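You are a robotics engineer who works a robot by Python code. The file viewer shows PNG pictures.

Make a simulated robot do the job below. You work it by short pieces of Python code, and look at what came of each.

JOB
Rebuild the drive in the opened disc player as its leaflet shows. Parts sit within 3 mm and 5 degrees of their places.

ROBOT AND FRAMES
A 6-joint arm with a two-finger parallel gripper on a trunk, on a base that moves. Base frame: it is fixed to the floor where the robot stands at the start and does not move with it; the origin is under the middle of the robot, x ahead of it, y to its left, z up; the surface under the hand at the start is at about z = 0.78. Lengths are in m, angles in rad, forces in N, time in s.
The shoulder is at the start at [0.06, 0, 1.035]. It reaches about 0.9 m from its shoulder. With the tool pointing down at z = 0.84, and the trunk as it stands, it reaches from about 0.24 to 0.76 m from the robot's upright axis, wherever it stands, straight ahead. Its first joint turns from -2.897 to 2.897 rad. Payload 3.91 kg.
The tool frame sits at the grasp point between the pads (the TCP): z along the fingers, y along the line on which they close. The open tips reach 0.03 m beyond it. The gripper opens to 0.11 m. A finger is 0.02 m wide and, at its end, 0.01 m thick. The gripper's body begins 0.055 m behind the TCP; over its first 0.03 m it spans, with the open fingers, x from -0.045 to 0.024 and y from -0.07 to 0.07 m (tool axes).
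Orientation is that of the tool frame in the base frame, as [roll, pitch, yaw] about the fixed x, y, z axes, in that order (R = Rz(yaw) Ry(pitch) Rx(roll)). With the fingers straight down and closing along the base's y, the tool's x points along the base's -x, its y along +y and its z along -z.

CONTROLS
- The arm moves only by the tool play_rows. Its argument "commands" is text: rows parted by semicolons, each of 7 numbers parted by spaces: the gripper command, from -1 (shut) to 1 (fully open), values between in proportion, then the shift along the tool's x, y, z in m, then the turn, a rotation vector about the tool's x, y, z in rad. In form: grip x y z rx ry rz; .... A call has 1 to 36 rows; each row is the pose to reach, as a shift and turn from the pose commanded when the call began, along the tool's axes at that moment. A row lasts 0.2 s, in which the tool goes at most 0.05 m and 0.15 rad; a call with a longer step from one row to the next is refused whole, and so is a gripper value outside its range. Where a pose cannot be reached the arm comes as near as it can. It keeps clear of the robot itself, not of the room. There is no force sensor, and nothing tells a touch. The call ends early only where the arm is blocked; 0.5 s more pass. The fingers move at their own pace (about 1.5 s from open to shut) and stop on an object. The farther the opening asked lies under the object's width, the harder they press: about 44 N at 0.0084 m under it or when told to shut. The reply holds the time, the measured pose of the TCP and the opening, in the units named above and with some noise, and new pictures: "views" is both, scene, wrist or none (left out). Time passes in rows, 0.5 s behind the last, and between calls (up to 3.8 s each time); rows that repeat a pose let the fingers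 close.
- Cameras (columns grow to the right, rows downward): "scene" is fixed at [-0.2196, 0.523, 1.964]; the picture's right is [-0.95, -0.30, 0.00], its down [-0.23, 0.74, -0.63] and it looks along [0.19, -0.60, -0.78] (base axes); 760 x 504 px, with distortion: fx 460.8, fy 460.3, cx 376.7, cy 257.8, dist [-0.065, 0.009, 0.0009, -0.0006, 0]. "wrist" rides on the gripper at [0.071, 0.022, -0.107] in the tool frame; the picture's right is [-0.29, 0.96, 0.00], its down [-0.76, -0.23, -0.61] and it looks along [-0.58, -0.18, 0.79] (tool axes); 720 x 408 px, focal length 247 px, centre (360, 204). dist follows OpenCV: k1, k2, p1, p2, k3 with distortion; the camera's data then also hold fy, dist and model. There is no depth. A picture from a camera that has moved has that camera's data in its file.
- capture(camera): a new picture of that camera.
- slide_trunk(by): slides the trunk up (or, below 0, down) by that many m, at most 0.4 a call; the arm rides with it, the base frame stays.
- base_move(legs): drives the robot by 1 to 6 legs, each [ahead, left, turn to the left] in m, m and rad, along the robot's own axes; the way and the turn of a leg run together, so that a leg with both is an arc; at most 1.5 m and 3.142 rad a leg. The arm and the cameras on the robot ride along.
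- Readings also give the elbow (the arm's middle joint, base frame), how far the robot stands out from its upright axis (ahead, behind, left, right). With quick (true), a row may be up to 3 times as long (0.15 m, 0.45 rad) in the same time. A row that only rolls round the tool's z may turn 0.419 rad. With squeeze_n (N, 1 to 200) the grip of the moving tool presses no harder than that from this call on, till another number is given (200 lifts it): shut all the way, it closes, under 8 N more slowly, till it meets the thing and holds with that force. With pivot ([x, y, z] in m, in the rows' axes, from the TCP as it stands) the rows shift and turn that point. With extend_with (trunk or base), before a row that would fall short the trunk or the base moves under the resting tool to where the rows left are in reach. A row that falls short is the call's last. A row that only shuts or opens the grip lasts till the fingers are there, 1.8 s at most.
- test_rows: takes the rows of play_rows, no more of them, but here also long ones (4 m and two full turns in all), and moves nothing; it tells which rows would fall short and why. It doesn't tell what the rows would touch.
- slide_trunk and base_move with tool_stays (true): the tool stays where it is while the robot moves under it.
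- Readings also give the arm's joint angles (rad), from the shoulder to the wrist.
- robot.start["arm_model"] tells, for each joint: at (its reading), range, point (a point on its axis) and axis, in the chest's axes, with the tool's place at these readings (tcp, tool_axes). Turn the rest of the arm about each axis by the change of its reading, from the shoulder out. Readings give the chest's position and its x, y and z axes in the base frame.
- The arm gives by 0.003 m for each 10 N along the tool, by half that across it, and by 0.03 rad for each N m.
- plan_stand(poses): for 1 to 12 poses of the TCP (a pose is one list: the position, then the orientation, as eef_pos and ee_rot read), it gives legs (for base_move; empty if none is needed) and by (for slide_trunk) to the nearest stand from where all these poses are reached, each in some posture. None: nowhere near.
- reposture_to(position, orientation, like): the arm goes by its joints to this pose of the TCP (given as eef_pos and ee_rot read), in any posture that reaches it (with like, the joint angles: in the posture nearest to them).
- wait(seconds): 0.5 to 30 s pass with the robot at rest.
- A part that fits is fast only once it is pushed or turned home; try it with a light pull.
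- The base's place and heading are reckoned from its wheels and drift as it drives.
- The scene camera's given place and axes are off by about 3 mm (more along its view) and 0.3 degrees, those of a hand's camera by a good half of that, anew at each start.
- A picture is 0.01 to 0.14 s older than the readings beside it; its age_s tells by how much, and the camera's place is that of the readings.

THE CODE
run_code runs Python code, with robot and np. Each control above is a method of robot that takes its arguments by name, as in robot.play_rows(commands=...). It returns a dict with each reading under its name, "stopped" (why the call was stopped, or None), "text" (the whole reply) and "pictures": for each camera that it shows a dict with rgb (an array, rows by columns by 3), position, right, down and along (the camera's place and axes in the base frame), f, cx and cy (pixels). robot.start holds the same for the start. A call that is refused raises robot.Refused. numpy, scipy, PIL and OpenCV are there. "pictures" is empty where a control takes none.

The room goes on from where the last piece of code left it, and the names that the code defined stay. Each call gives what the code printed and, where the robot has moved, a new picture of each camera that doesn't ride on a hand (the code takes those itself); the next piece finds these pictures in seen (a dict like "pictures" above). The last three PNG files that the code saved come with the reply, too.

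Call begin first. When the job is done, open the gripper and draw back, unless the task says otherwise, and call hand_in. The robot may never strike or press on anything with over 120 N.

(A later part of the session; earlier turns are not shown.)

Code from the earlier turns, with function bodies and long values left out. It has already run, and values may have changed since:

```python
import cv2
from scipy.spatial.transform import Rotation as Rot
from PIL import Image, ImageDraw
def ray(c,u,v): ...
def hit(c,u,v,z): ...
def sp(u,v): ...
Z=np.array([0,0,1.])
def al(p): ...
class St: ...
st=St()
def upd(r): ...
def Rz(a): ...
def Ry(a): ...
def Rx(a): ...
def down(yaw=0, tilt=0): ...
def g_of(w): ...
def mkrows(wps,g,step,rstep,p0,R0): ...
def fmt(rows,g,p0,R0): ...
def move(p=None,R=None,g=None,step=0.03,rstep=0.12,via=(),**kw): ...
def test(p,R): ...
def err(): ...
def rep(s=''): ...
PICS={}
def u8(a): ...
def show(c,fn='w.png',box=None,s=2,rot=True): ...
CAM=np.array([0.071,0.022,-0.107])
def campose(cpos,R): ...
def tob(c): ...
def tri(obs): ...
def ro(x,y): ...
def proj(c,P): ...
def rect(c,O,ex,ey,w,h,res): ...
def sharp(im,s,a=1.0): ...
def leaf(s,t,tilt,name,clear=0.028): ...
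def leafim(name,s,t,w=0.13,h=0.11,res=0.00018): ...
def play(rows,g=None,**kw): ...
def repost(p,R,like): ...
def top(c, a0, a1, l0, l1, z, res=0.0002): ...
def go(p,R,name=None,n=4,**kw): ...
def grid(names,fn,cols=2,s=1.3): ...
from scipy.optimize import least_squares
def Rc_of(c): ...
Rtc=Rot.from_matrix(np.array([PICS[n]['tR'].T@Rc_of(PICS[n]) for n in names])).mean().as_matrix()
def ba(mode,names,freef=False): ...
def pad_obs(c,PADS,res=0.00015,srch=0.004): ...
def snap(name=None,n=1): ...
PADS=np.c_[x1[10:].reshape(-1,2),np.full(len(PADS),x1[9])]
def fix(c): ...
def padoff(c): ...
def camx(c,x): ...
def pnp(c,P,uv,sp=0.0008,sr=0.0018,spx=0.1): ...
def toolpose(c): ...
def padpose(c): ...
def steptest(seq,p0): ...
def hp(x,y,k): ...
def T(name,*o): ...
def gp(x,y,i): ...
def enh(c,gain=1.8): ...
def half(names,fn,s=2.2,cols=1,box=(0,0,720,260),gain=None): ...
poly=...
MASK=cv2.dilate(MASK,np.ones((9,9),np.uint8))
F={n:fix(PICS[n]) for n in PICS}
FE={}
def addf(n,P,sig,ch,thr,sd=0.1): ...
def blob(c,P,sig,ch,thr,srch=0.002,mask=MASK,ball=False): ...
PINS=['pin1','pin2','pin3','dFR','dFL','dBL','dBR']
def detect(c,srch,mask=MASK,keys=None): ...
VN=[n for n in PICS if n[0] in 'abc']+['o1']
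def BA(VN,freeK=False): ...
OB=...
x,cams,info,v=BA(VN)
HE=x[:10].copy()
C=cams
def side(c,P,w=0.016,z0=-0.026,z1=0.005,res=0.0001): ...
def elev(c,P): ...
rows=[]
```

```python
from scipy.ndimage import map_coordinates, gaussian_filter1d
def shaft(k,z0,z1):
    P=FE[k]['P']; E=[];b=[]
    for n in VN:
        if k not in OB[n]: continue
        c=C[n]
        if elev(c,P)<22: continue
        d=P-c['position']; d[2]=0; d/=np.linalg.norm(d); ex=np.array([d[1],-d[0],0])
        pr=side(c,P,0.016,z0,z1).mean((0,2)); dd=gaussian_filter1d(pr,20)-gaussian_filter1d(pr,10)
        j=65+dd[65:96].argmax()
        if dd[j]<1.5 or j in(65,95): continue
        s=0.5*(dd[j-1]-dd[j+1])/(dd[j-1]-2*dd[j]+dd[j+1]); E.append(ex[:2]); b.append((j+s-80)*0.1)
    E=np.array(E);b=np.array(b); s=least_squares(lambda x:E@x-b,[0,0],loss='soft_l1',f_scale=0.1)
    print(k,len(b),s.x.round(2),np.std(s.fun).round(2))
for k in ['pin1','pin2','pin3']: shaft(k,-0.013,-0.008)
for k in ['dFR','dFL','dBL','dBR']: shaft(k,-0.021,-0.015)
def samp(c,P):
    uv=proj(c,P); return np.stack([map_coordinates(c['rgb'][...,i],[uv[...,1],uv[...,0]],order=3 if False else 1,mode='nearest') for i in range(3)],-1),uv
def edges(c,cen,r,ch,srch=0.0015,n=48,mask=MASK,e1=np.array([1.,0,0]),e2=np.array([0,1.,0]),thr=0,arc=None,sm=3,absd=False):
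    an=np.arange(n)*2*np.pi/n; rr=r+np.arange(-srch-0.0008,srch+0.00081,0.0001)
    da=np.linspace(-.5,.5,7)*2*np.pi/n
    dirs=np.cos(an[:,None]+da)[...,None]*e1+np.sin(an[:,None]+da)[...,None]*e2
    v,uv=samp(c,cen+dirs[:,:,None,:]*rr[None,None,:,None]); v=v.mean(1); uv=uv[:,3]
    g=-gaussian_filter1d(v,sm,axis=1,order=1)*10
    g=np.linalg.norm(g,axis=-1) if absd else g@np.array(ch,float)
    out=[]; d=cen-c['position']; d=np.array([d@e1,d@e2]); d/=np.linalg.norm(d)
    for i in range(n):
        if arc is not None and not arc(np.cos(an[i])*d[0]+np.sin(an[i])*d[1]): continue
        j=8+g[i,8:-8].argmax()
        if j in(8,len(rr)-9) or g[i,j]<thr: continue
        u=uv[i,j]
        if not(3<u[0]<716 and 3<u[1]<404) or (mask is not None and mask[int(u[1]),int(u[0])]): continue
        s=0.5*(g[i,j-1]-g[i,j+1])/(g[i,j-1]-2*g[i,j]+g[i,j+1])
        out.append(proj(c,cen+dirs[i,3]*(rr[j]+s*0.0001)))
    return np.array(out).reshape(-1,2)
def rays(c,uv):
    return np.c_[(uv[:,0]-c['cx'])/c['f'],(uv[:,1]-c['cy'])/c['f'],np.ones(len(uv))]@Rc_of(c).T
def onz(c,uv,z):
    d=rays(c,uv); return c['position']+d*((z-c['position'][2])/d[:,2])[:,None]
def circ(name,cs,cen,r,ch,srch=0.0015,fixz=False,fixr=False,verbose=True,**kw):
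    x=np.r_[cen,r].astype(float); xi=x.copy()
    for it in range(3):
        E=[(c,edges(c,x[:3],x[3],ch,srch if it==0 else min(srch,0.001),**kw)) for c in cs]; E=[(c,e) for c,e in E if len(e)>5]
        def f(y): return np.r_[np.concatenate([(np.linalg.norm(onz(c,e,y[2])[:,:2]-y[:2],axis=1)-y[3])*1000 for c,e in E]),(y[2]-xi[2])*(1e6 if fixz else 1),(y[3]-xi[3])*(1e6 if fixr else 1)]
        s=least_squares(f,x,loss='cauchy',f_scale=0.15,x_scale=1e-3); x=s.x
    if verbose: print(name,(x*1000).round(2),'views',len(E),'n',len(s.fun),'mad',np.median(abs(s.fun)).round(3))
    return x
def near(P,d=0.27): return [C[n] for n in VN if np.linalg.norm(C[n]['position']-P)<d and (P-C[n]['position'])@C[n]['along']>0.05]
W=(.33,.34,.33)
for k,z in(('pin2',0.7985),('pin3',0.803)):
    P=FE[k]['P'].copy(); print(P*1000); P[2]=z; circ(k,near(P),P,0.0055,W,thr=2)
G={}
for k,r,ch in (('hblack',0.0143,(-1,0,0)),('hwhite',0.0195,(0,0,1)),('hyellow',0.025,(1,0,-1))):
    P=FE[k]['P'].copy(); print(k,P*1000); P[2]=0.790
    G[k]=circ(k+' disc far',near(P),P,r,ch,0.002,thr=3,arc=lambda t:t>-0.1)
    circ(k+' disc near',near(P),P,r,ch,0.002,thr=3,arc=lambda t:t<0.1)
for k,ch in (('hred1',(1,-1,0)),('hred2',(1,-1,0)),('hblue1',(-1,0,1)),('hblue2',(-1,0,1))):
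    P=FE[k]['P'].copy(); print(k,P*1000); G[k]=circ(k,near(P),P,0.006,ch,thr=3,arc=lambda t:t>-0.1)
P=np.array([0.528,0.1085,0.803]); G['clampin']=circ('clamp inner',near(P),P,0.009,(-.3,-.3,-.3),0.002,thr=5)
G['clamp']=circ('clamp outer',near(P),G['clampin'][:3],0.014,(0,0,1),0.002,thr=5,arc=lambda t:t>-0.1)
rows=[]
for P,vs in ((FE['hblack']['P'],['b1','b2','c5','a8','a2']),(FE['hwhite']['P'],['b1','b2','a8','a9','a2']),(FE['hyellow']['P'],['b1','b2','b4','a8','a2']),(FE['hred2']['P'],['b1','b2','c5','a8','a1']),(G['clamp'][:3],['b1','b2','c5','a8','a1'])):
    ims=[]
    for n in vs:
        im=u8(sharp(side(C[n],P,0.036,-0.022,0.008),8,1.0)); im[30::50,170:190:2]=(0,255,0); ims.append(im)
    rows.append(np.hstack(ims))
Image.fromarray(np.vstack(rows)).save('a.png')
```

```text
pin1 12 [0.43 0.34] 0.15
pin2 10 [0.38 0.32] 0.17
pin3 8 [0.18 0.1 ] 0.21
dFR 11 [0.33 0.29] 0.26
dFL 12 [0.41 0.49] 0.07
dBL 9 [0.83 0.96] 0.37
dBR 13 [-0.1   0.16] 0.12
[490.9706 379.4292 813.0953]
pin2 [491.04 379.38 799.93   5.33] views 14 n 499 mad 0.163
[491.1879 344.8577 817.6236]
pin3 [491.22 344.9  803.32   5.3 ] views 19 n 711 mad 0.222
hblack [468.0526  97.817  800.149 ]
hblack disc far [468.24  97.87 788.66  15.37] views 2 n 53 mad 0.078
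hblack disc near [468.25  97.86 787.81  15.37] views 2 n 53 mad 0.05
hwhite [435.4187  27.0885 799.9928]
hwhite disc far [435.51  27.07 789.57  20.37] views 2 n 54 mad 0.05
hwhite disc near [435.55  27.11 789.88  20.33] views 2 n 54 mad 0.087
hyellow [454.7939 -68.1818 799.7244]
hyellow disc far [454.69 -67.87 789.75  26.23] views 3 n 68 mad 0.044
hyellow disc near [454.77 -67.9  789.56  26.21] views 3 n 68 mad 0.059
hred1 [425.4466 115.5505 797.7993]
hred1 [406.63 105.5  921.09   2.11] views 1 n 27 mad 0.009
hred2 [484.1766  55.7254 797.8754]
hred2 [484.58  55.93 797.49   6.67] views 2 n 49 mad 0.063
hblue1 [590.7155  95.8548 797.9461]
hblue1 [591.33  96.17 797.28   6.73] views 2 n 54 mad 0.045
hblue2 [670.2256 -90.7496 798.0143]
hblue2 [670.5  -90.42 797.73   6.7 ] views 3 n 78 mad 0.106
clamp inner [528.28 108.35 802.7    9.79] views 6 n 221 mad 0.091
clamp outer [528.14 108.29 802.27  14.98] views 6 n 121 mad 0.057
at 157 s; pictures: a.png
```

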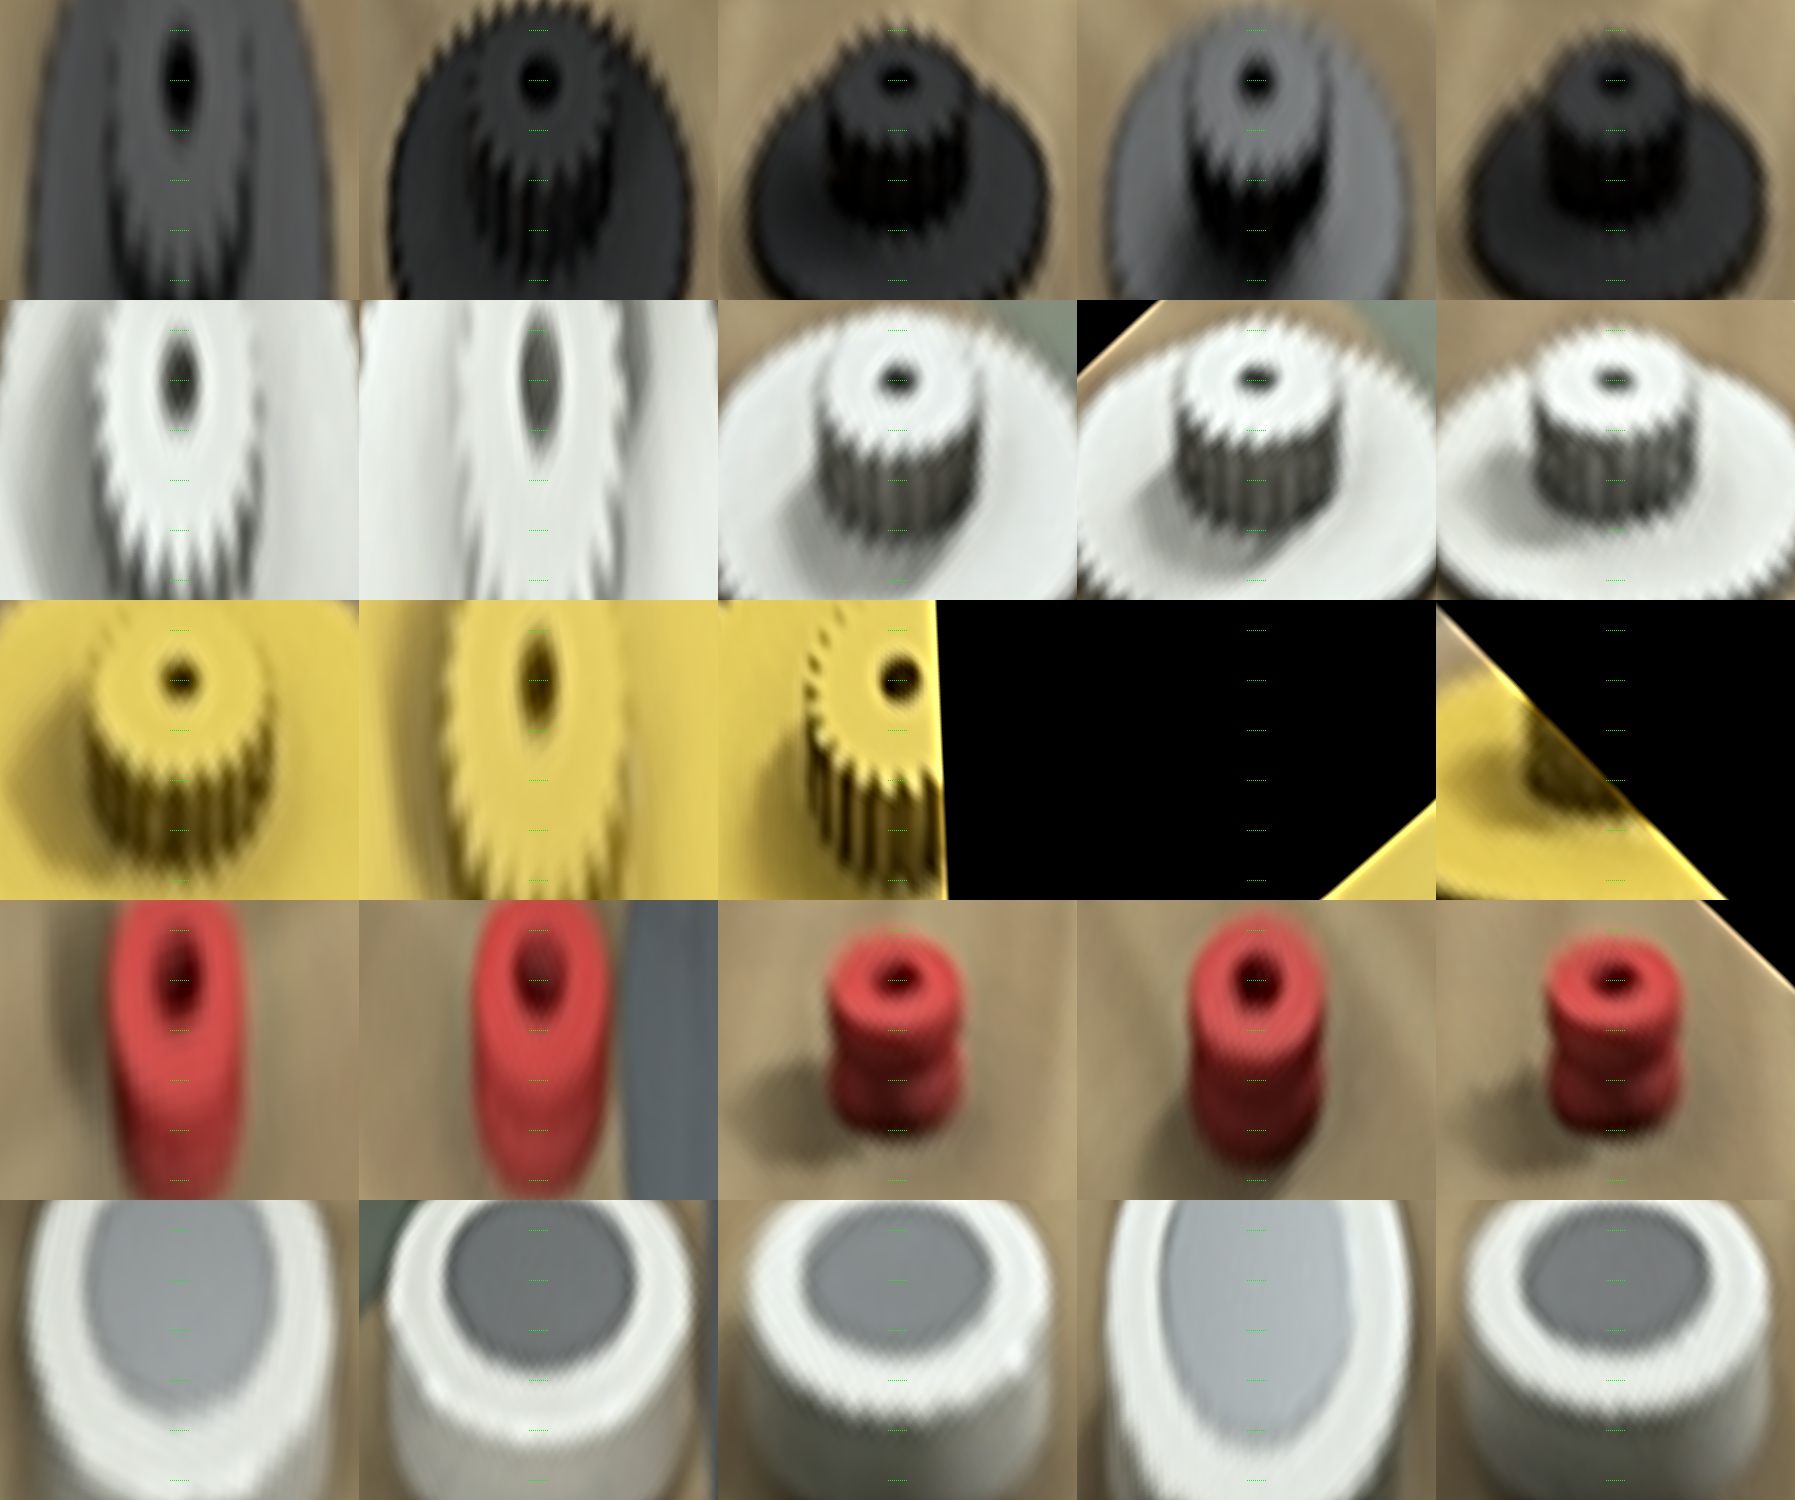

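```python
move([0.50,0.25,0.90],down(90)); move([0.52,0.02,0.89],down(0))
def grip(w,**kw):
    r=play([(st.cp.copy(),st.cR.copy())],g_of(w),**kw); upd(robot.wait(seconds=0.5)); return st.w
fs=[]
for w in (0.11,0.08,0.05,0.025,0.0):
    print(grip(w)); c=snap('fg%d'%round(w*1000),6); fs.append(c)
def tcam():
    Rc=Rtc@Rot.from_rotvec(HE[3:6]).as_matrix()
    return dict(position=CAM+HE[:3],right=Rc[:,0],down=Rc[:,1],along=Rc[:,2],f=247.,cx=359.5,cy=203.5)
def tview(c): return dict(tcam(),rgb=c['rgb'])
rows=[]
for c in fs:
    im=rect(tview(c),np.array([-0.03,0.08,0.03]),np.array([0,-1.,0]),np.array([1.,0,0]),0.16,0.05,0.0001)
    im=u8(sharp(im,8,.8)*1.3); 
    for y in (c['w']/2,-c['w']/2): im[::4,int(round((0.08-y)/0.0001))]=(255,0,0)
    for xx in (-.01,.01): im[int(round((xx+.03)/.0001)),::4]=(255,0,0)
    rows.append(im[100:])
Image.fromarray(np.vstack(rows)).save('a.png')
```

```text
0.11
0.08
0.05
0.025
0.0002
at 170 s; pictures: scene, a.png
```

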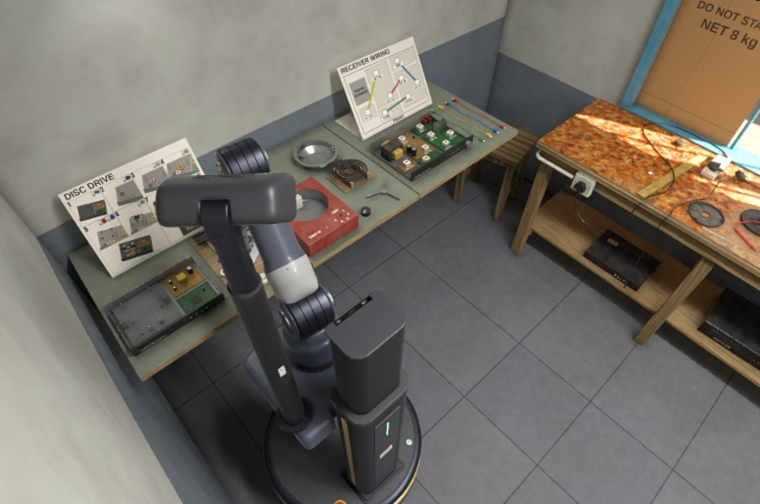

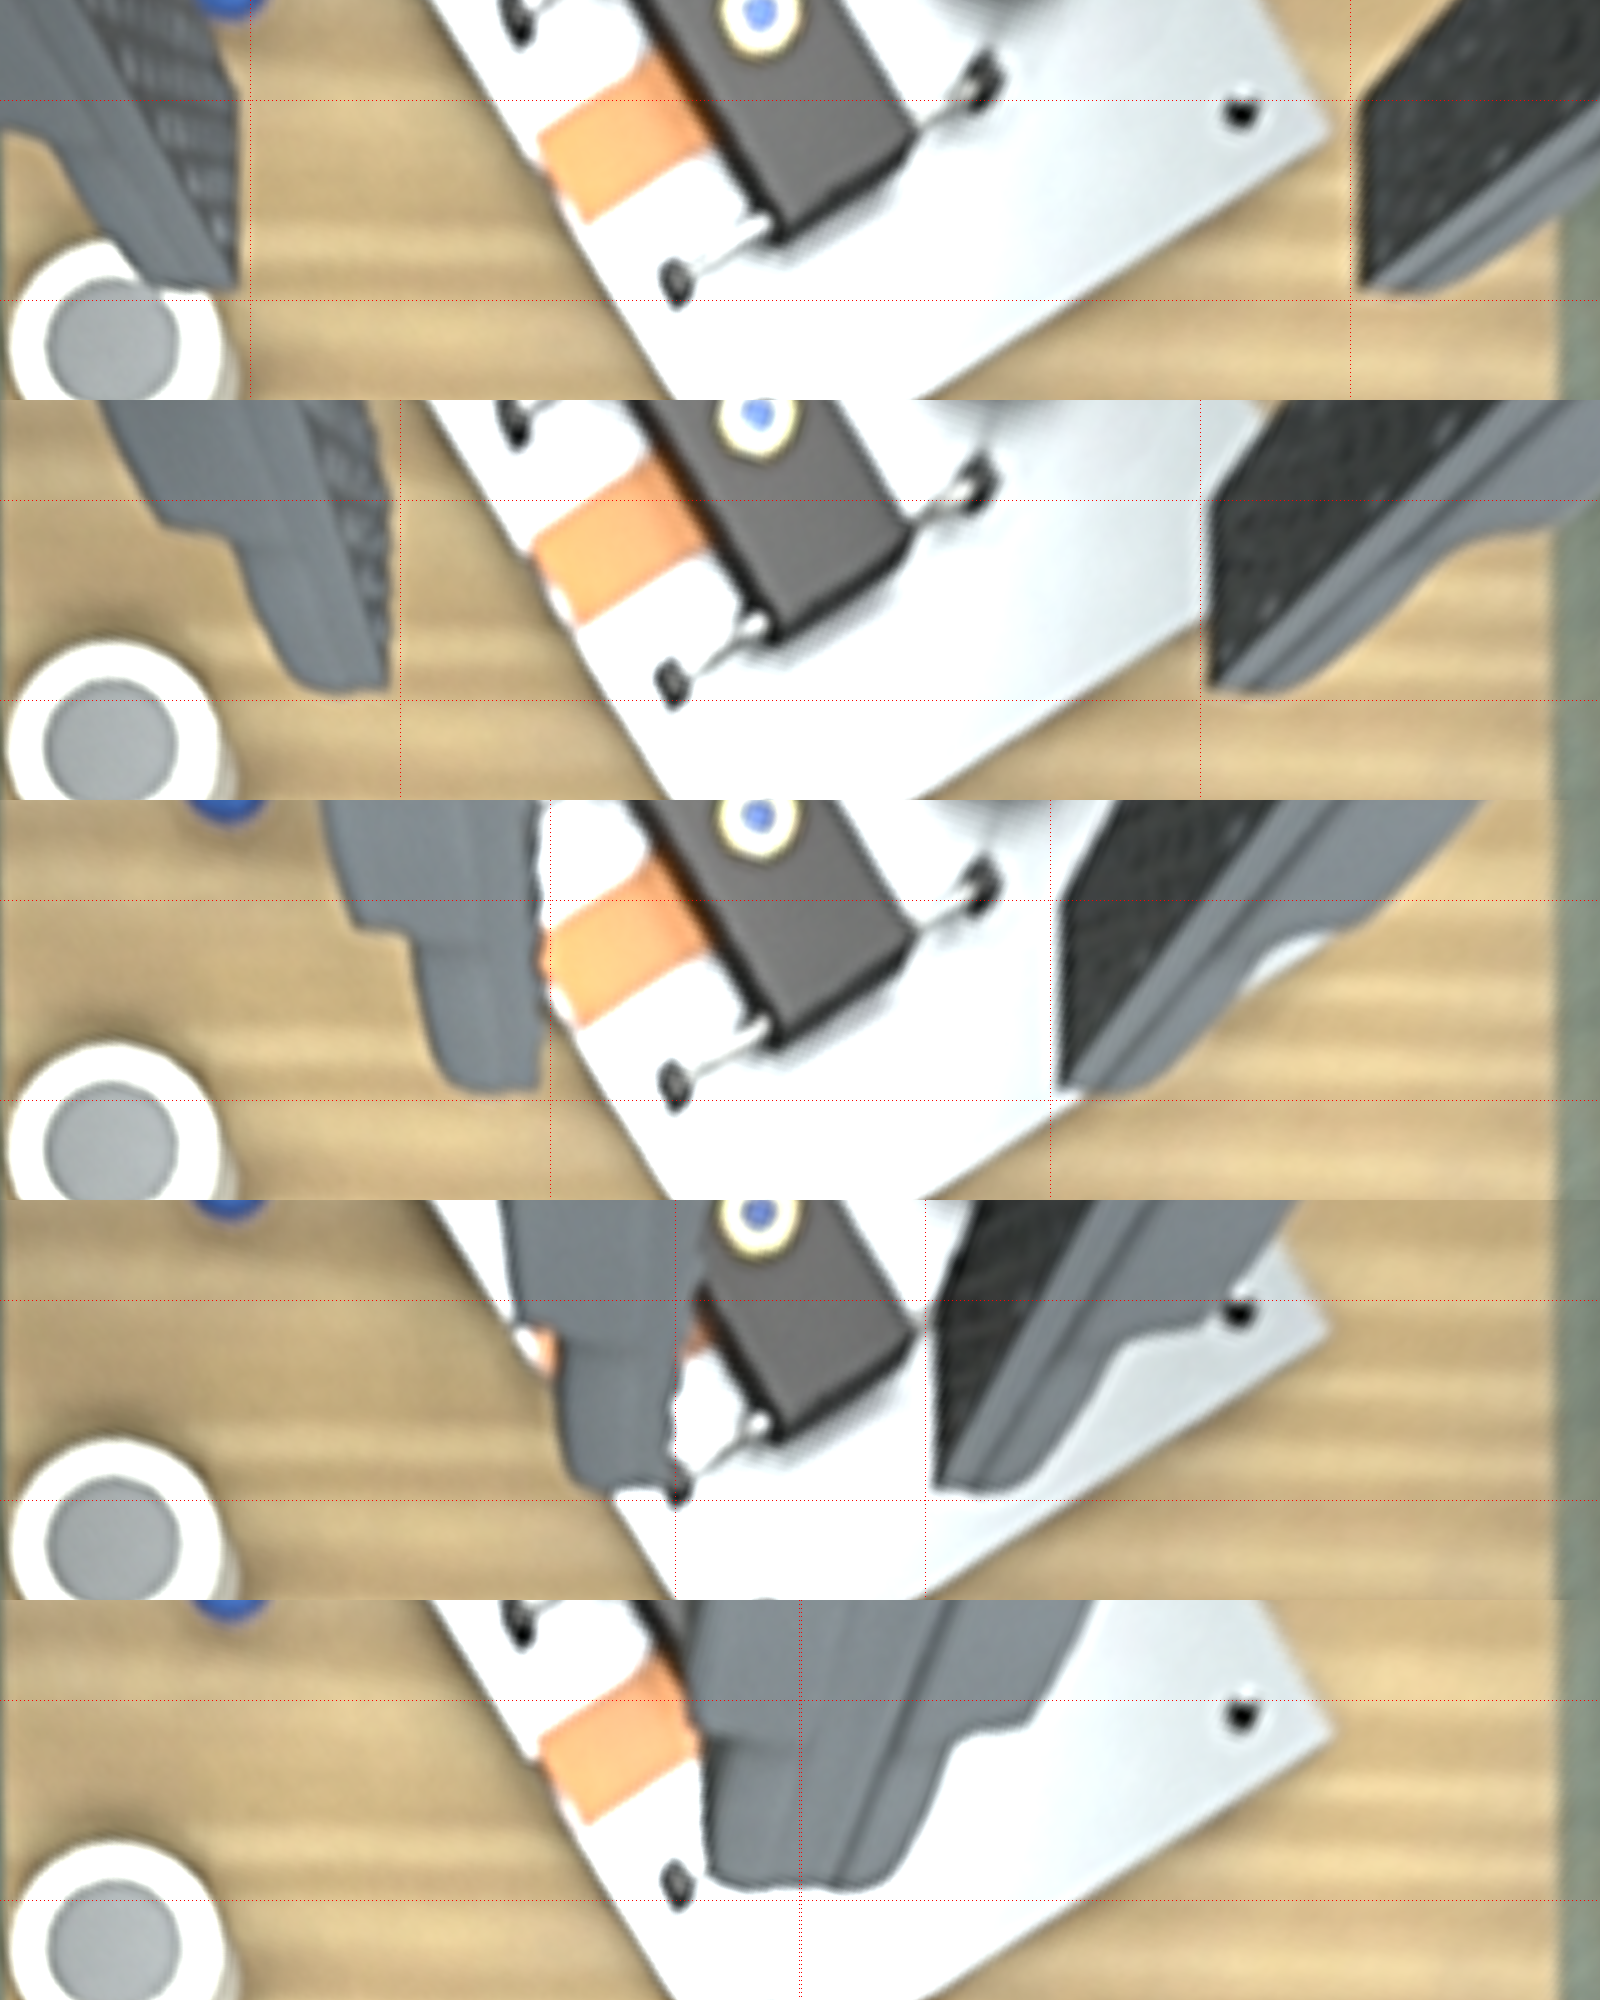

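```python
TIP=0.0294
def boxpts(x0,x1,y0,y1,z0,z1): return np.array([[x,y,z] for x in(x0,x1) for y in(y0,y1) for z in(z0,z1)])
bodypoly=np.array([ro(*p) for p in [(0,0),(0,50),(245,290),(250,390),(305,440),(330,433),(468,403),(908,307),(1037,287),(1072,277),(1147,160),(1142,140),(1242,0)]])
def gmask(w,extra=(),dil=7):
    m=np.zeros((408,720),np.uint8); cv2.fillPoly(m,[bodypoly.round().astype(np.int32)],1); tc=tcam()
    hs=list(extra)
    for s in(1,-1):
        hs+=[boxpts(-.01,.0095,s*w/2,s*(w/2+.010),0.005,TIP),boxpts(-.01,.0095,s*w/2,s*(w/2+.017),-0.055,0.008)]
    for h in hs: cv2.fillConvexPoly(m,cv2.convexHull(proj(tc,h).round().astype(np.int32)),1)
    return cv2.dilate(m,np.ones((dil,dil),np.uint8))
def cyl(c,r,z0,z1): 
    a=np.linspace(0,2*np.pi,24); return np.array([[c[0]+r*np.cos(t),c[1]+r*np.sin(t),z] for t in a for z in(z0,z1)])
st.held=[]; GONE=set()
def pnp2(c,o,sp=0.0006,sr=0.001):
    k=list(o); P=np.array([FE[i]['P'] for i in k]); uv=np.array([o[i] for i in k]); sd=np.array([FE[i]['sd'] for i in k])
    def f(x,rob=True):
        r=(proj(camx(c,x),P)-uv)/sd[:,None]; n2=(r**2).sum(1,keepdims=True)
        if rob: r=r*np.sqrt(4*np.log1p(n2/4)/(n2+1e-12))
        return np.r_[r.ravel(),x[:3]/sp,x[3:]/sr]
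    x0=np.zeros(6)
    s=least_squares(lambda x:f(x,False),x0,loss='soft_l1',x_scale=1e-3)
    s=least_squares(f,s.x,x_scale=1e-3)
    d=camx(c,s.x); d['res']=dict(zip(k,np.linalg.norm(proj(d,P)-uv,axis=1).round(2))); d['cov']=np.linalg.inv(s.jac.T@s.jac); d['dx']=s.x
    return d
def loc(c,verbose=True):
    c=fix(c); m=gmask(c['w'],st.held); keys=[k for k in FE if k not in GONE]
    o=detect(c,0.003,m,keys); d=c
    if o:
        d=pnp2(c,o); o=detect(d,0.001,m,keys)
        d=pnp2(c,o) if o else c
    d['mask']=m; d['vp'],d['vR']=toolpose(d)
    tip=d['vp']+d['vR'][:,2]*TIP; d['tip']=tip
    if 'cov' in d:
        v=tip-d['position']; J=np.c_[np.eye(3),-np.array([[0,-v[2],v[1]],[v[2],0,-v[0]],[-v[1],v[0],0]])]; d['sig']=np.sqrt(np.diag(J@d['cov']@J.T))*1000
    if verbose: print('loc n',len(o),'med',np.median(list(d['res'].values())) if o else None,'tip',(tip*1000).round(2),'sig',d.get('sig',np.zeros(3)).round(2),'tip-cmd',((tip-c['cp']-c['cR'][:,2]*TIP)*1000).round(2),'rot',np.degrees(Rot.from_matrix(d['vR']@c['cR'].T).as_rotvec()).round(2))
    return d
def look(name=None,n=4,verbose=True):
    d=loc(snap(None,n),verbose)
    if name: PICS[name]=d
    st.c=d; return d
d=look()
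# side wall: colour border as a line along A
def wallpts(c):
    g=c['rgb'][...,0]-0*c['rgb'][...,2]; out=[]
    for a in np.arange(0.25,0.85,0.02):
        zs=np.arange(0.85,0.95,0.0005); P=np.c_[np.full(len(zs),a),np.full(len(zs),0.51),zs]
        v,uv=samp(c,P)
        if (((P-c['position'])@c['along'])<0.03).any() or uv.min()<2 or uv[:,0].max()>717 or uv[:,1].max()>405 or MASK[uv[:,1].astype(int),uv[:,0].astype(int)].any(): continue
        gg=gaussian_filter1d(v[:,0],2,order=1); j=gg.argmax()
        if gg[j]>2: out.append(uv[j])
    return np.array(out).reshape(-1,2)
WP=[(C[n],wallpts(C[n])) for n in VN if n[0] in 'ac']; WP=[w for w in WP if len(w[1])]
s=least_squares(lambda x:np.concatenate([(lambda P:P[:,1]-x[0]-x[2]*(P[:,0]-.55))(onz(c,e,x[1])) for c,e in WP])*1000,[0.51,0.9,0],loss='soft_l1',x_scale=1e-3)
print('wall L,z,slope',s.x,len(s.fun),np.median(abs(s.fun)))
ims=[u8((top(C[n],0.44,0.66,0.27,0.48,0.795,0.0003)-25)*2) for n in('c3','c12','c14')]
ims2=[u8((top(C[n],0.44,0.66,0.27,0.48,0.8205,0.0003)-25)*2) for n in('c3','c12','c14')]
Image.fromarray(np.vstack([np.hstack(ims),np.hstack(ims2)])).save('a.png')
```

```text
loc n 21 med 0.06 tip [519.78  19.94 860.32] sig [0.08 0.06 0.12] tip-cmd [-0.22 -0.06 -0.28] rot [ 0.16  0.22 -0.01]
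wall L,z,slope [0.5159 0.9005 0.0066] 12 0.24838426958588866
at 170 s; pictures: none, as the robot has not moved
```

View /workdir/runs/start0/a.png

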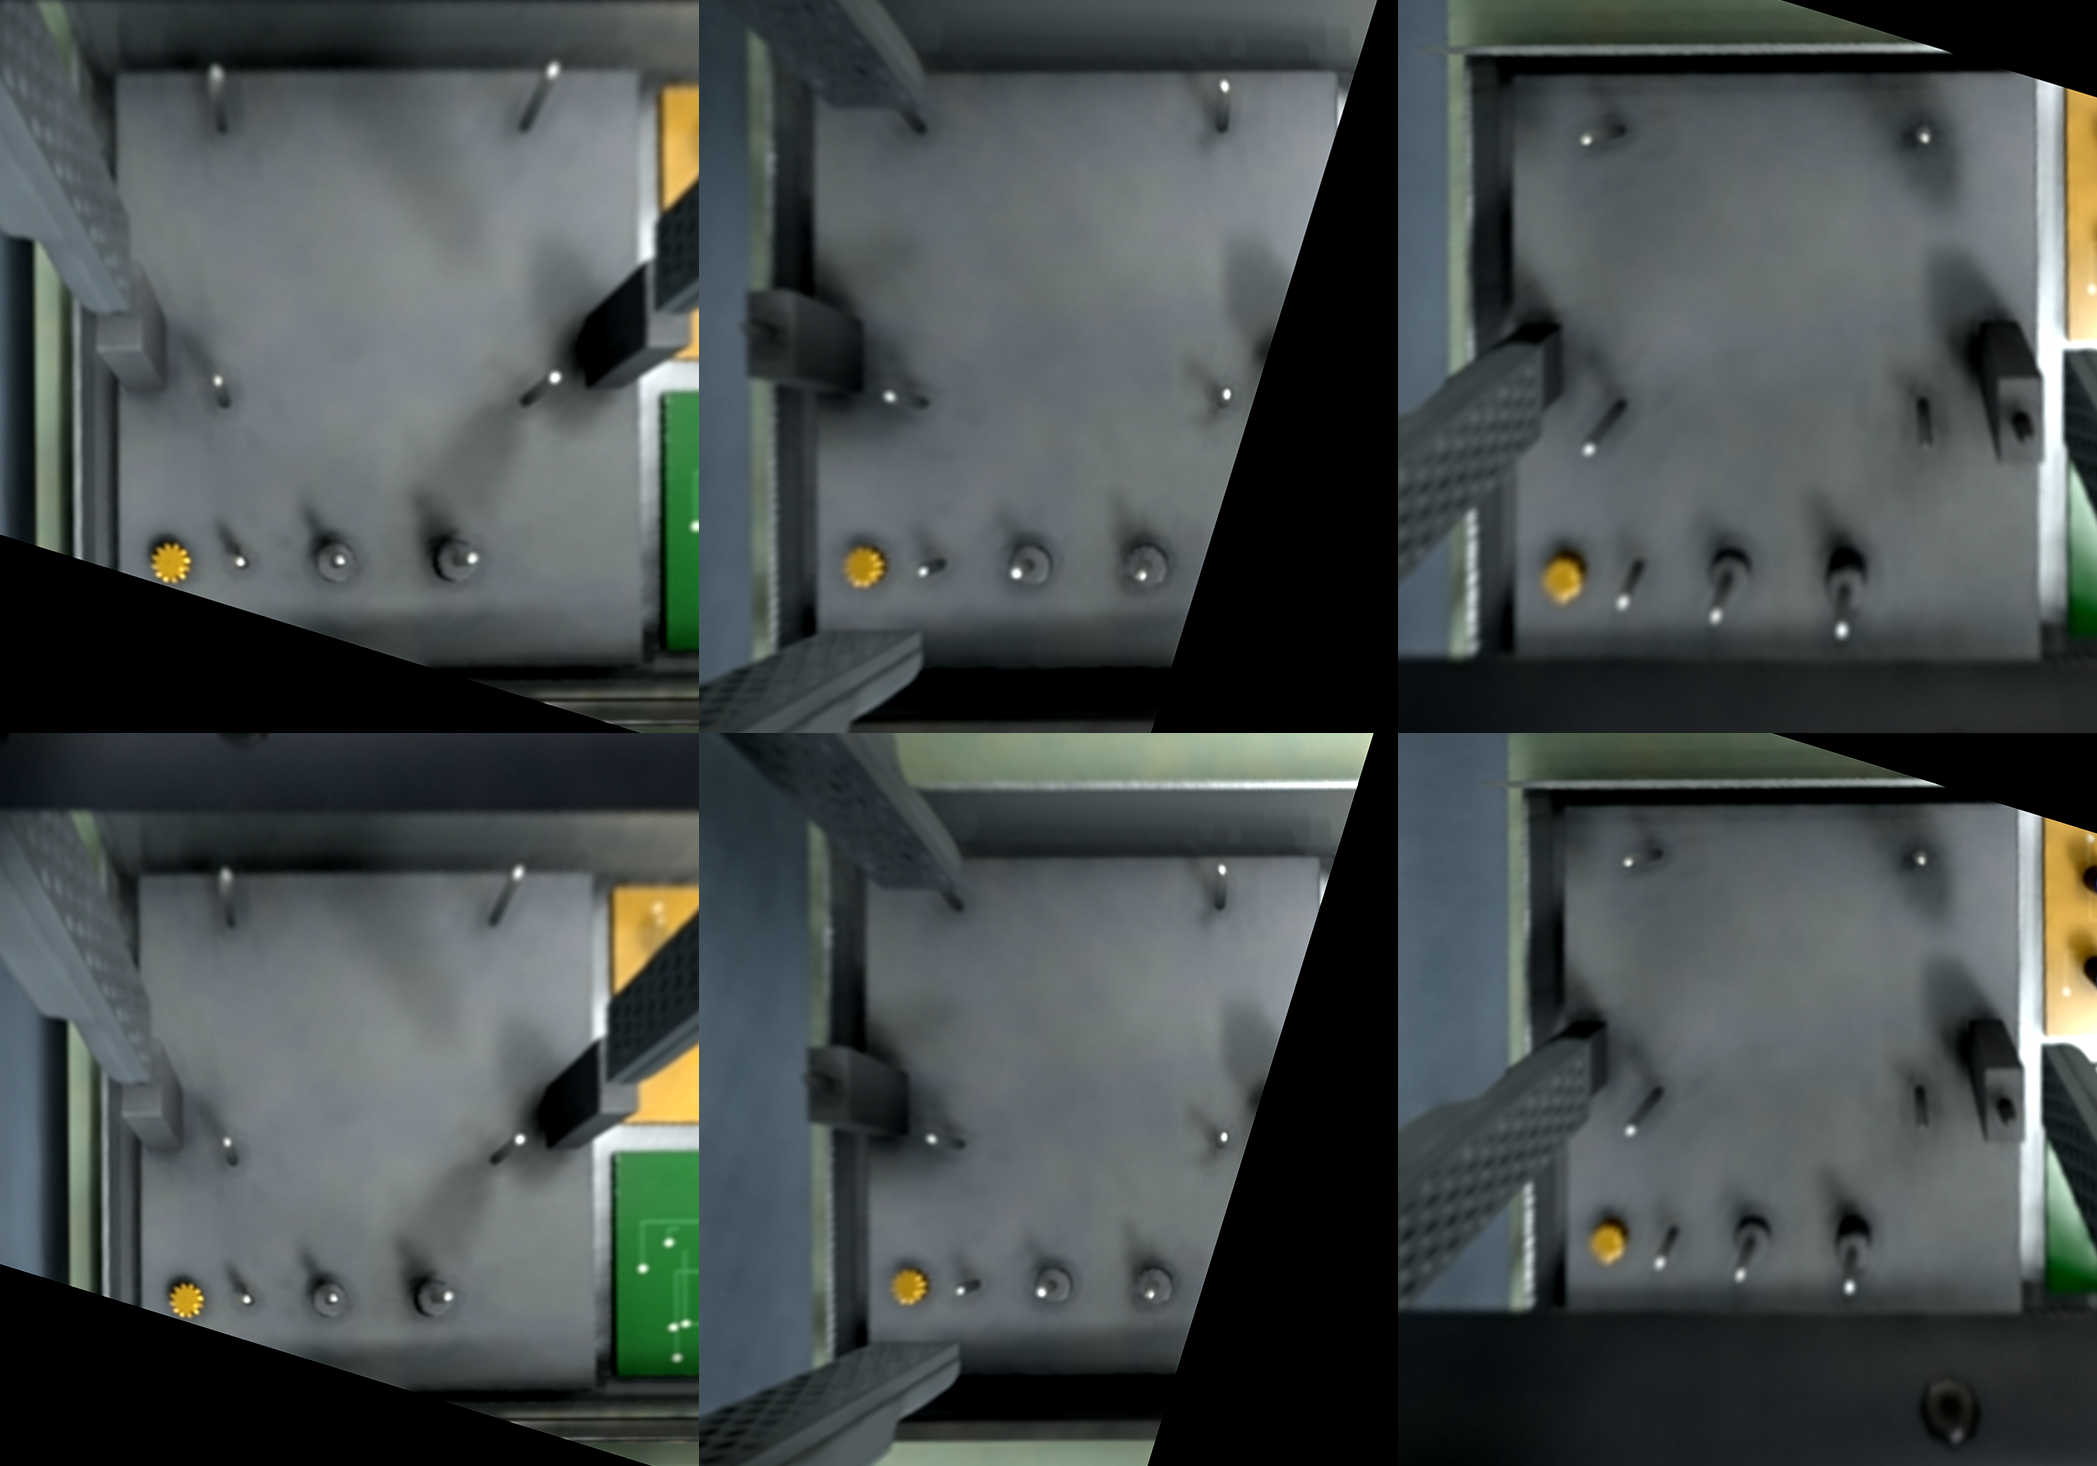

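```python
def tcp_for(tip,R): return np.array(tip,float)-R[:,2]*TIP
def settle(t=0.5): upd(robot.wait(seconds=t))
R=down(0); Pk=np.array([0.4682,0.0978,0.792])
move(tcp_for(Pk+[0,0,0.05],R),R,g=g_of(0.026))
for z in (0.03,0.027,0.024):
    move(tcp_for(Pk+[0,0,z],R),R,step=0.01); look()
    for t in (0.5,1,3): settle(t); look()
show(st.c,'w1.png')
```

```text
loc n 18 med 0.06 tip [467.27  98.65 822.78] sig [0.05 0.05 0.07] tip-cmd [-0.93  0.85  0.78] rot [-0.05  0.12 -0.05]
loc n 18 med 0.06 tip [467.25  98.5  822.63] sig [0.05 0.05 0.07] tip-cmd [-0.95  0.7   0.63] rot [-0.05  0.11 -0.06]
loc n 18 med 0.05 tip [467.31  98.51 822.67] sig [0.05 0.05 0.07] tip-cmd [-0.89  0.71  0.67] rot [-0.05  0.11 -0.06]
loc n 18 med 0.065 tip [467.3   98.5  822.67] sig [0.05 0.05 0.07] tip-cmd [-0.9   0.7   0.67] rot [-0.05  0.11 -0.06]
loc n 18 med 0.065 tip [467.56  98.36 819.26] sig [0.05 0.05 0.07] tip-cmd [-0.64  0.56  0.26] rot [-0.05  0.1  -0.05]
loc n 18 med 0.07 tip [467.41  98.33 819.35] sig [0.05 0.04 0.07] tip-cmd [-0.79  0.53  0.35] rot [-0.06  0.11 -0.06]
loc n 18 med 0.06 tip [467.44  98.33 819.38] sig [0.05 0.04 0.07] tip-cmd [-0.76  0.53  0.38] rot [-0.05  0.11 -0.05]
loc n 18 med 0.055 tip [467.45  98.32 819.39] sig [0.05 0.05 0.07] tip-cmd [-0.75  0.52  0.39] rot [-0.05  0.11 -0.05]
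loc n 18 med 0.06 tip [467.27  99.39 816.71] sig [0.05 0.04 0.07] tip-cmd [-0.93  1.59  0.71] rot [-0.05  0.15 -0.06]
loc n 17 med 0.06 tip [467.15  99.06 816.63] sig [0.05 0.04 0.07] tip-cmd [-1.05  1.26  0.63] rot [-0.05  0.17 -0.06]
loc n 18 med 0.07 tip [467.22  99.07 816.68] sig [0.05 0.04 0.07] tip-cmd [-0.98  1.27  0.68] rot [-0.04  0.14 -0.05]
loc n 18 med 0.065 tip [467.22  99.07 816.67] sig [0.05 0.04 0.07] tip-cmd [-0.98  1.27  0.67] rot [-0.04  0.15 -0.06]
at 186 s; pictures: scene, w1.png
```

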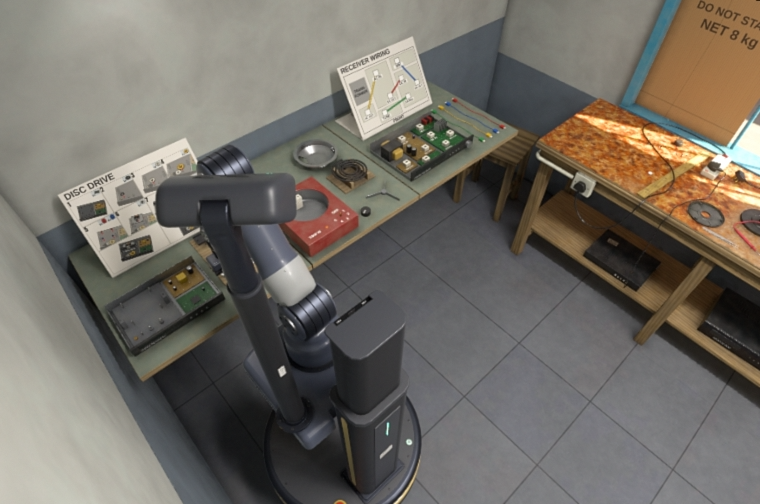

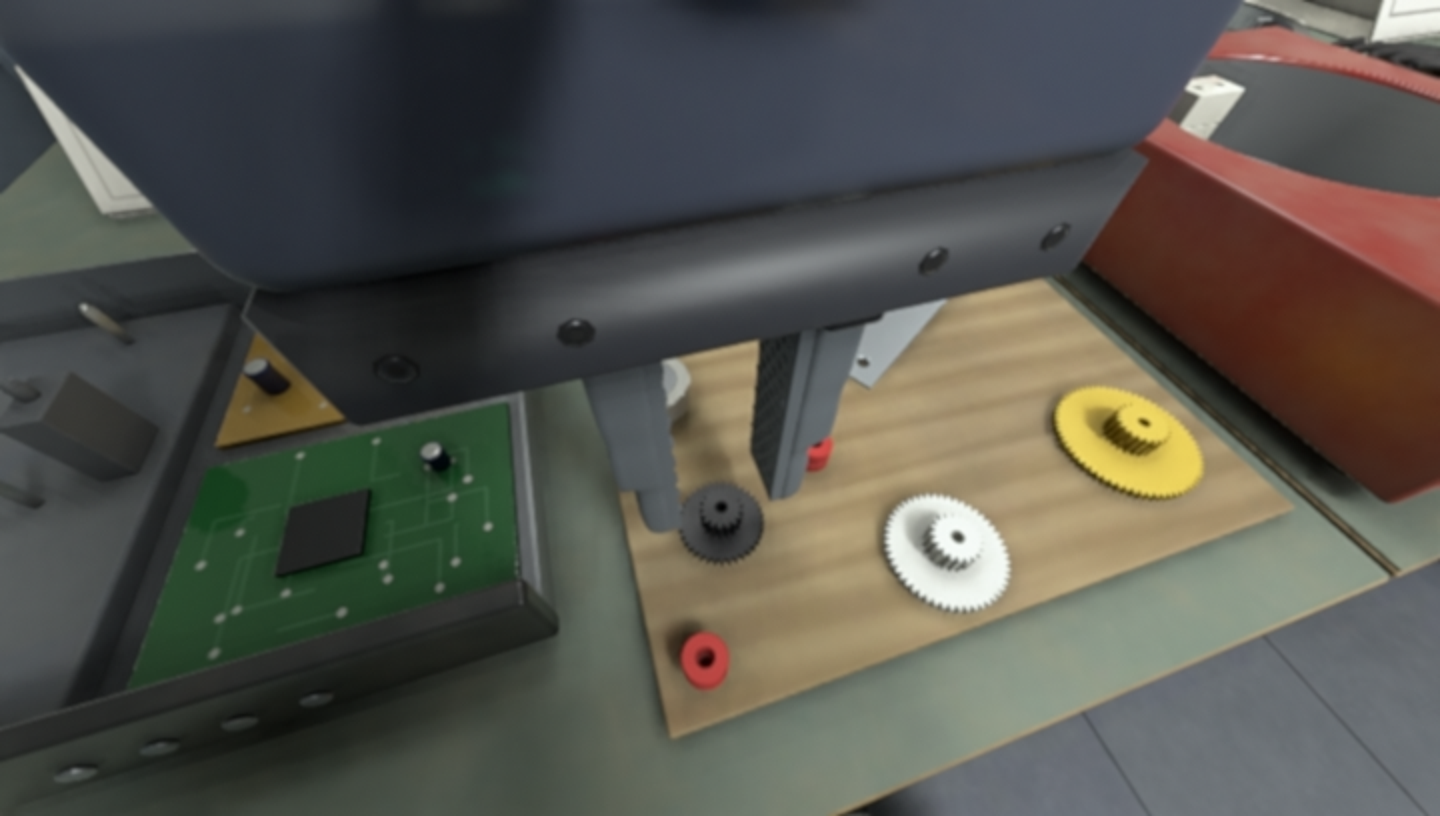

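```python
st.bh=[]   # history of (vision tip - commanded tip)
def tiperr(d): return d['tip']-d['cp']-d['cR'][:,2]*TIP
def bias(): 
    h=np.array(st.bh[-5:]); return h.mean(0) if len(h) else np.zeros(3)
def to(tip,R=None,step=0.01,n=3,name=None,verbose=True,rec=True,**kw):
    R=st.cR if R is None else R
    move(tcp_for(np.array(tip)-bias(),R),R,step=step,**kw); settle()
    d=look(name,n,verbose=False); e=tiperr(d)
    if rec and np.max(d.get('sig',[9]))<0.5: st.bh.append(e)
    if verbose: print('to',(np.array(tip)*1000).round(1),'miss',((d['tip']-tip)*1000).round(2),'n',len(d.get('res',[])),'sig',d.get('sig',np.zeros(3)).round(2),'rot',np.degrees(Rot.from_matrix(d['vR']@d['cR'].T).as_rotvec()).round(2),'w',st.w)
    return d
def zoom(cs,fn,z=TIP-0.008,half=0.03,res=0.0001,gain=1.3,marks=()):
    ims=[]
    for c in cs:
        im=rect(tview(c),np.array([-half,half,z]),np.array([0,-1.,0]),np.array([1.,0,0]),2*half,2*half,res); im=u8(sharp(im,0.0008/res,.8)*gain).copy()
        n=im.shape[0]//2; im[n,::6]=(0,255,0); im[::6,n]=(0,255,0); ims.append(im)
    Image.fromarray(np.hstack(ims)).save(fn)
st.bh=[np.array([-.9,.7,.67])/1000,np.array([-.75,.52,.39])/1000,np.array([-.98,1.27,.67])/1000]
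to(Pk+[0,0,0.012]); d0=to(Pk,step=0.004,name='pre')
print(d0['res'])
GONE.add('hblack')
grip(0.0,squeeze_n=12); print(st.w); d1=look('held')
zoom([d0,d1],'z1.png',gain=2)
```

```text
to [468.2  97.8 804. ] miss [ 0.35 -0.43 -0.26] n 17 sig [0.04 0.04 0.06] rot [-0.04  0.11 -0.06] w 0.0262
to [468.2  97.8 792. ] miss [ 1.36 -1.35 -0.29] n 16 sig [0.04 0.04 0.06] rot [-0.05  0.13 -0.06] w 0.0262
{'g0': np.float64(0.01), 'g2': np.float64(0.07), 'g3': np.float64(0.03), 'g4': np.float64(0.13), 'g5': np.float64(0.1), 'g6': np.float64(0.02), 'g9': np.float64(0.03), 'g10': np.float64(0.12), 'g11': np.float64(0.13), 'g12': np.float64(0.04), 'g15': np.float64(0.11), 'o0': np.float64(0.16), 'hblack': np.float64(0.37), 'hwhite': np.float64(0.08), 'hyellow': np.float64(0.17), 'hred1': np.float64(1.11)}
0.0131
loc n 16 med 0.095 tip [469.63  96.5  791.52] sig [0.04 0.04 0.05] tip-cmd [ 0.64 -0.58  0.03] rot [ 0.04  0.1  -0.03]
at 191 s; pictures: scene, z1.png
```

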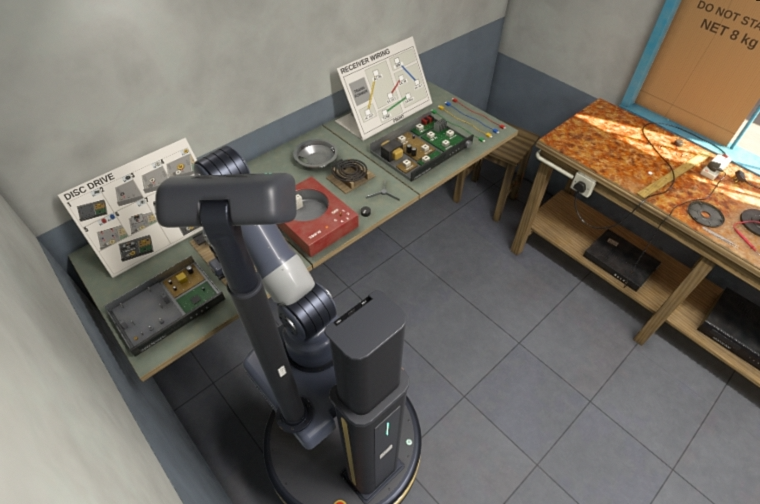

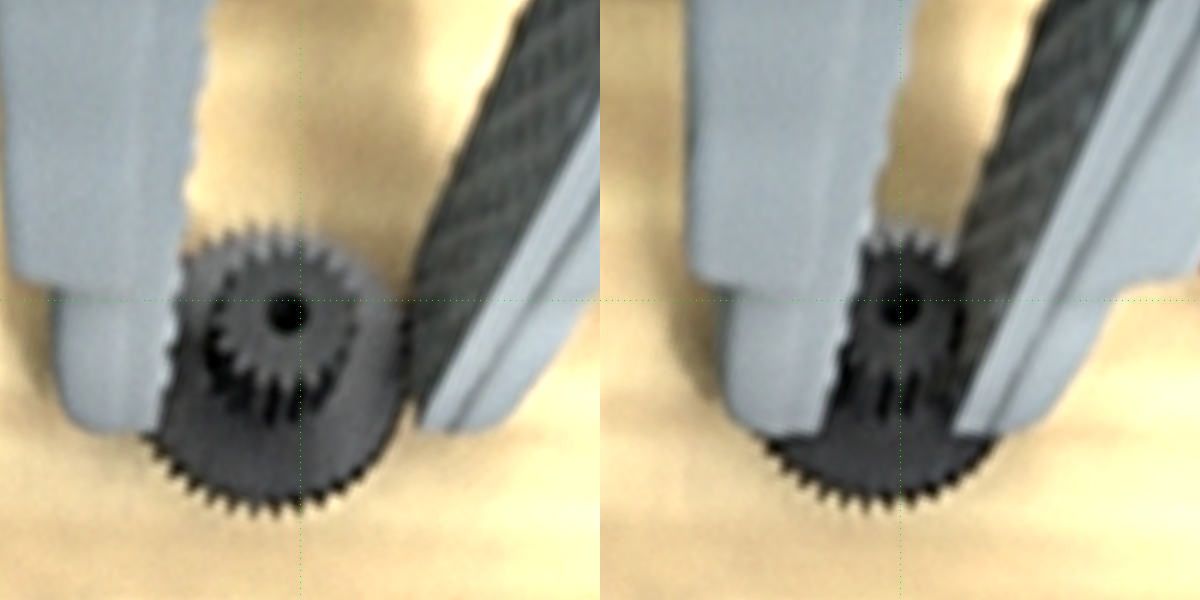

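```python
def hole_tool(c,z,guess=(0,0),sig=0.0011,ch=(-.33,-.34,-.33),thr=2,srch=0.003):
    tv=tview(c); P=np.array([guess[0],guess[1],z])
    res=sig/5; n=int((srch+sig*6)/res); ex,ey=np.array([0,-1.,0]),np.array([1.,0,0]); O=P-(ex+ey)*n*res
    g=(rect(tv,O,ex,ey,(2*n+1.5)*res,(2*n+1.5)*res,res)@np.array(ch)).astype(np.float32)
    d=cv2.GaussianBlur(g,(0,0),4)-cv2.GaussianBlur(g,(0,0),7)
    k=int(srch/res); w=d[n-k:n+k+1,n-k:n+k+1]; j=np.unravel_index(w.argmax(),w.shape); yy,xx=n-k+j[0],n-k+j[1]
    sx=0.5*(d[yy,xx-1]-d[yy,xx+1])/(d[yy,xx-1]-2*d[yy,xx]+d[yy,xx+1]); sy=0.5*(d[yy-1,xx]-d[yy+1,xx])/(d[yy-1,xx]-2*d[yy,xx]+d[yy+1,xx])
    return O+ex*(xx+sx)*res+ey*(yy+sy)*res
def ztool(d,P): return (d['vR'].T@(np.array(P)-d['vp']))
zt=ztool(d1,[0.4681,0.0965,0.8000])[2]; print(zt)
print('pre',hole_tool(d0,ztool(d0,FE['hblack']['P'])[2])*1000,ztool(d0,FE['hblack']['P'])*1000)
H=hole_tool(d1,zt); print(H*1000)
st.held=[cyl(H,0.017,zt+0.009,zt+0.014),cyl(H,0.008,zt,zt+0.01)]
move(st.cp+[0,0,0.02],step=0.004); d2=look(); print(hole_tool(d2,zt)*1000,st.w)
move(st.cp+[0,0,0.05],step=0.01); 
move([0.50,0.22,0.885],step=0.02); settle(); d3=look(); print(hole_tool(d3,zt)*1000,st.w)
zoom([d1,d2,d3],'z1.png',gain=2)
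p0=st.cp.copy()
for i in range(16):
    move(p0-[0,0,0.0004*i]); settle(); d=look(n=2,verbose=False); print(i,(tiperr(d)*1000).round(2),(st.q[[0,1,3,5]]/0.0017453).round(1))
```

```text
0.020922903924618614
pre [ 1.8237  1.1076 20.966 ] [ 1.5295  1.3629 20.966 ]
[-4.0126  2.8736 20.9229]
loc n 18 med 0.07 tip [468.26  96.99 812.28] sig [0.05 0.04 0.07] tip-cmd [-0.73 -0.09  0.79] rot [ 0.02  0.06 -0.02]
[-3.9942  2.8763 20.9229] 0.0131
loc n 26 med 0.1 tip [499.68 222.72 856.12] sig [0.05 0.04 0.05] tip-cmd [-0.32  2.72  0.52] rot [-0.    0.06 -0.03]
[ 0.6627  0.4251 20.9229] 0.0131
0 [-0.3   2.69  0.53] [-208.   382.7  940.8  477.3]
1 [-0.33  2.6   0.25] [-208.   383.9  940.8  476.1]
2 [-0.43  1.16 -0.03] [-206.3  383.9  942.   473.8]
3 [ 0.38  0.46 -0.16] [-205.1  385.   942.   473.8]
4 [0.3  0.47 0.22] [-205.1  385.   942.   473.8]
5 [0.3  0.46 0.61] [-205.1  385.   942.   473.8]
6 [0.22 0.43 0.35] [-205.1  386.2  942.   473.3]
7 [ 0.92 -0.27  0.13] [-204.   386.8  940.8  472.1]
8 [ 0.12  0.33 -0.16] [-205.1  386.8  943.1  471. ]
9 [0.16 0.33 0.28] [-205.1  386.8  943.1  471. ]
10 [0.14 0.32 0.68] [-205.1  386.8  943.1  471. ]
11 [0.77 1.02 0.48] [-206.3  389.   940.8  469.8]
12 [0.03 0.2  0.28] [-205.1  387.9  943.1  469.3]
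13 [0.03 0.21 0.66] [-205.1  387.9  943.1  469.3]
14 [0.67 0.95 0.38] [-206.3  390.2  942.   468.1]
15 [-0.1   0.11  1.18] [-205.1  389.   944.3  468.1]
at 210 s; pictures: scene, z1.png
```

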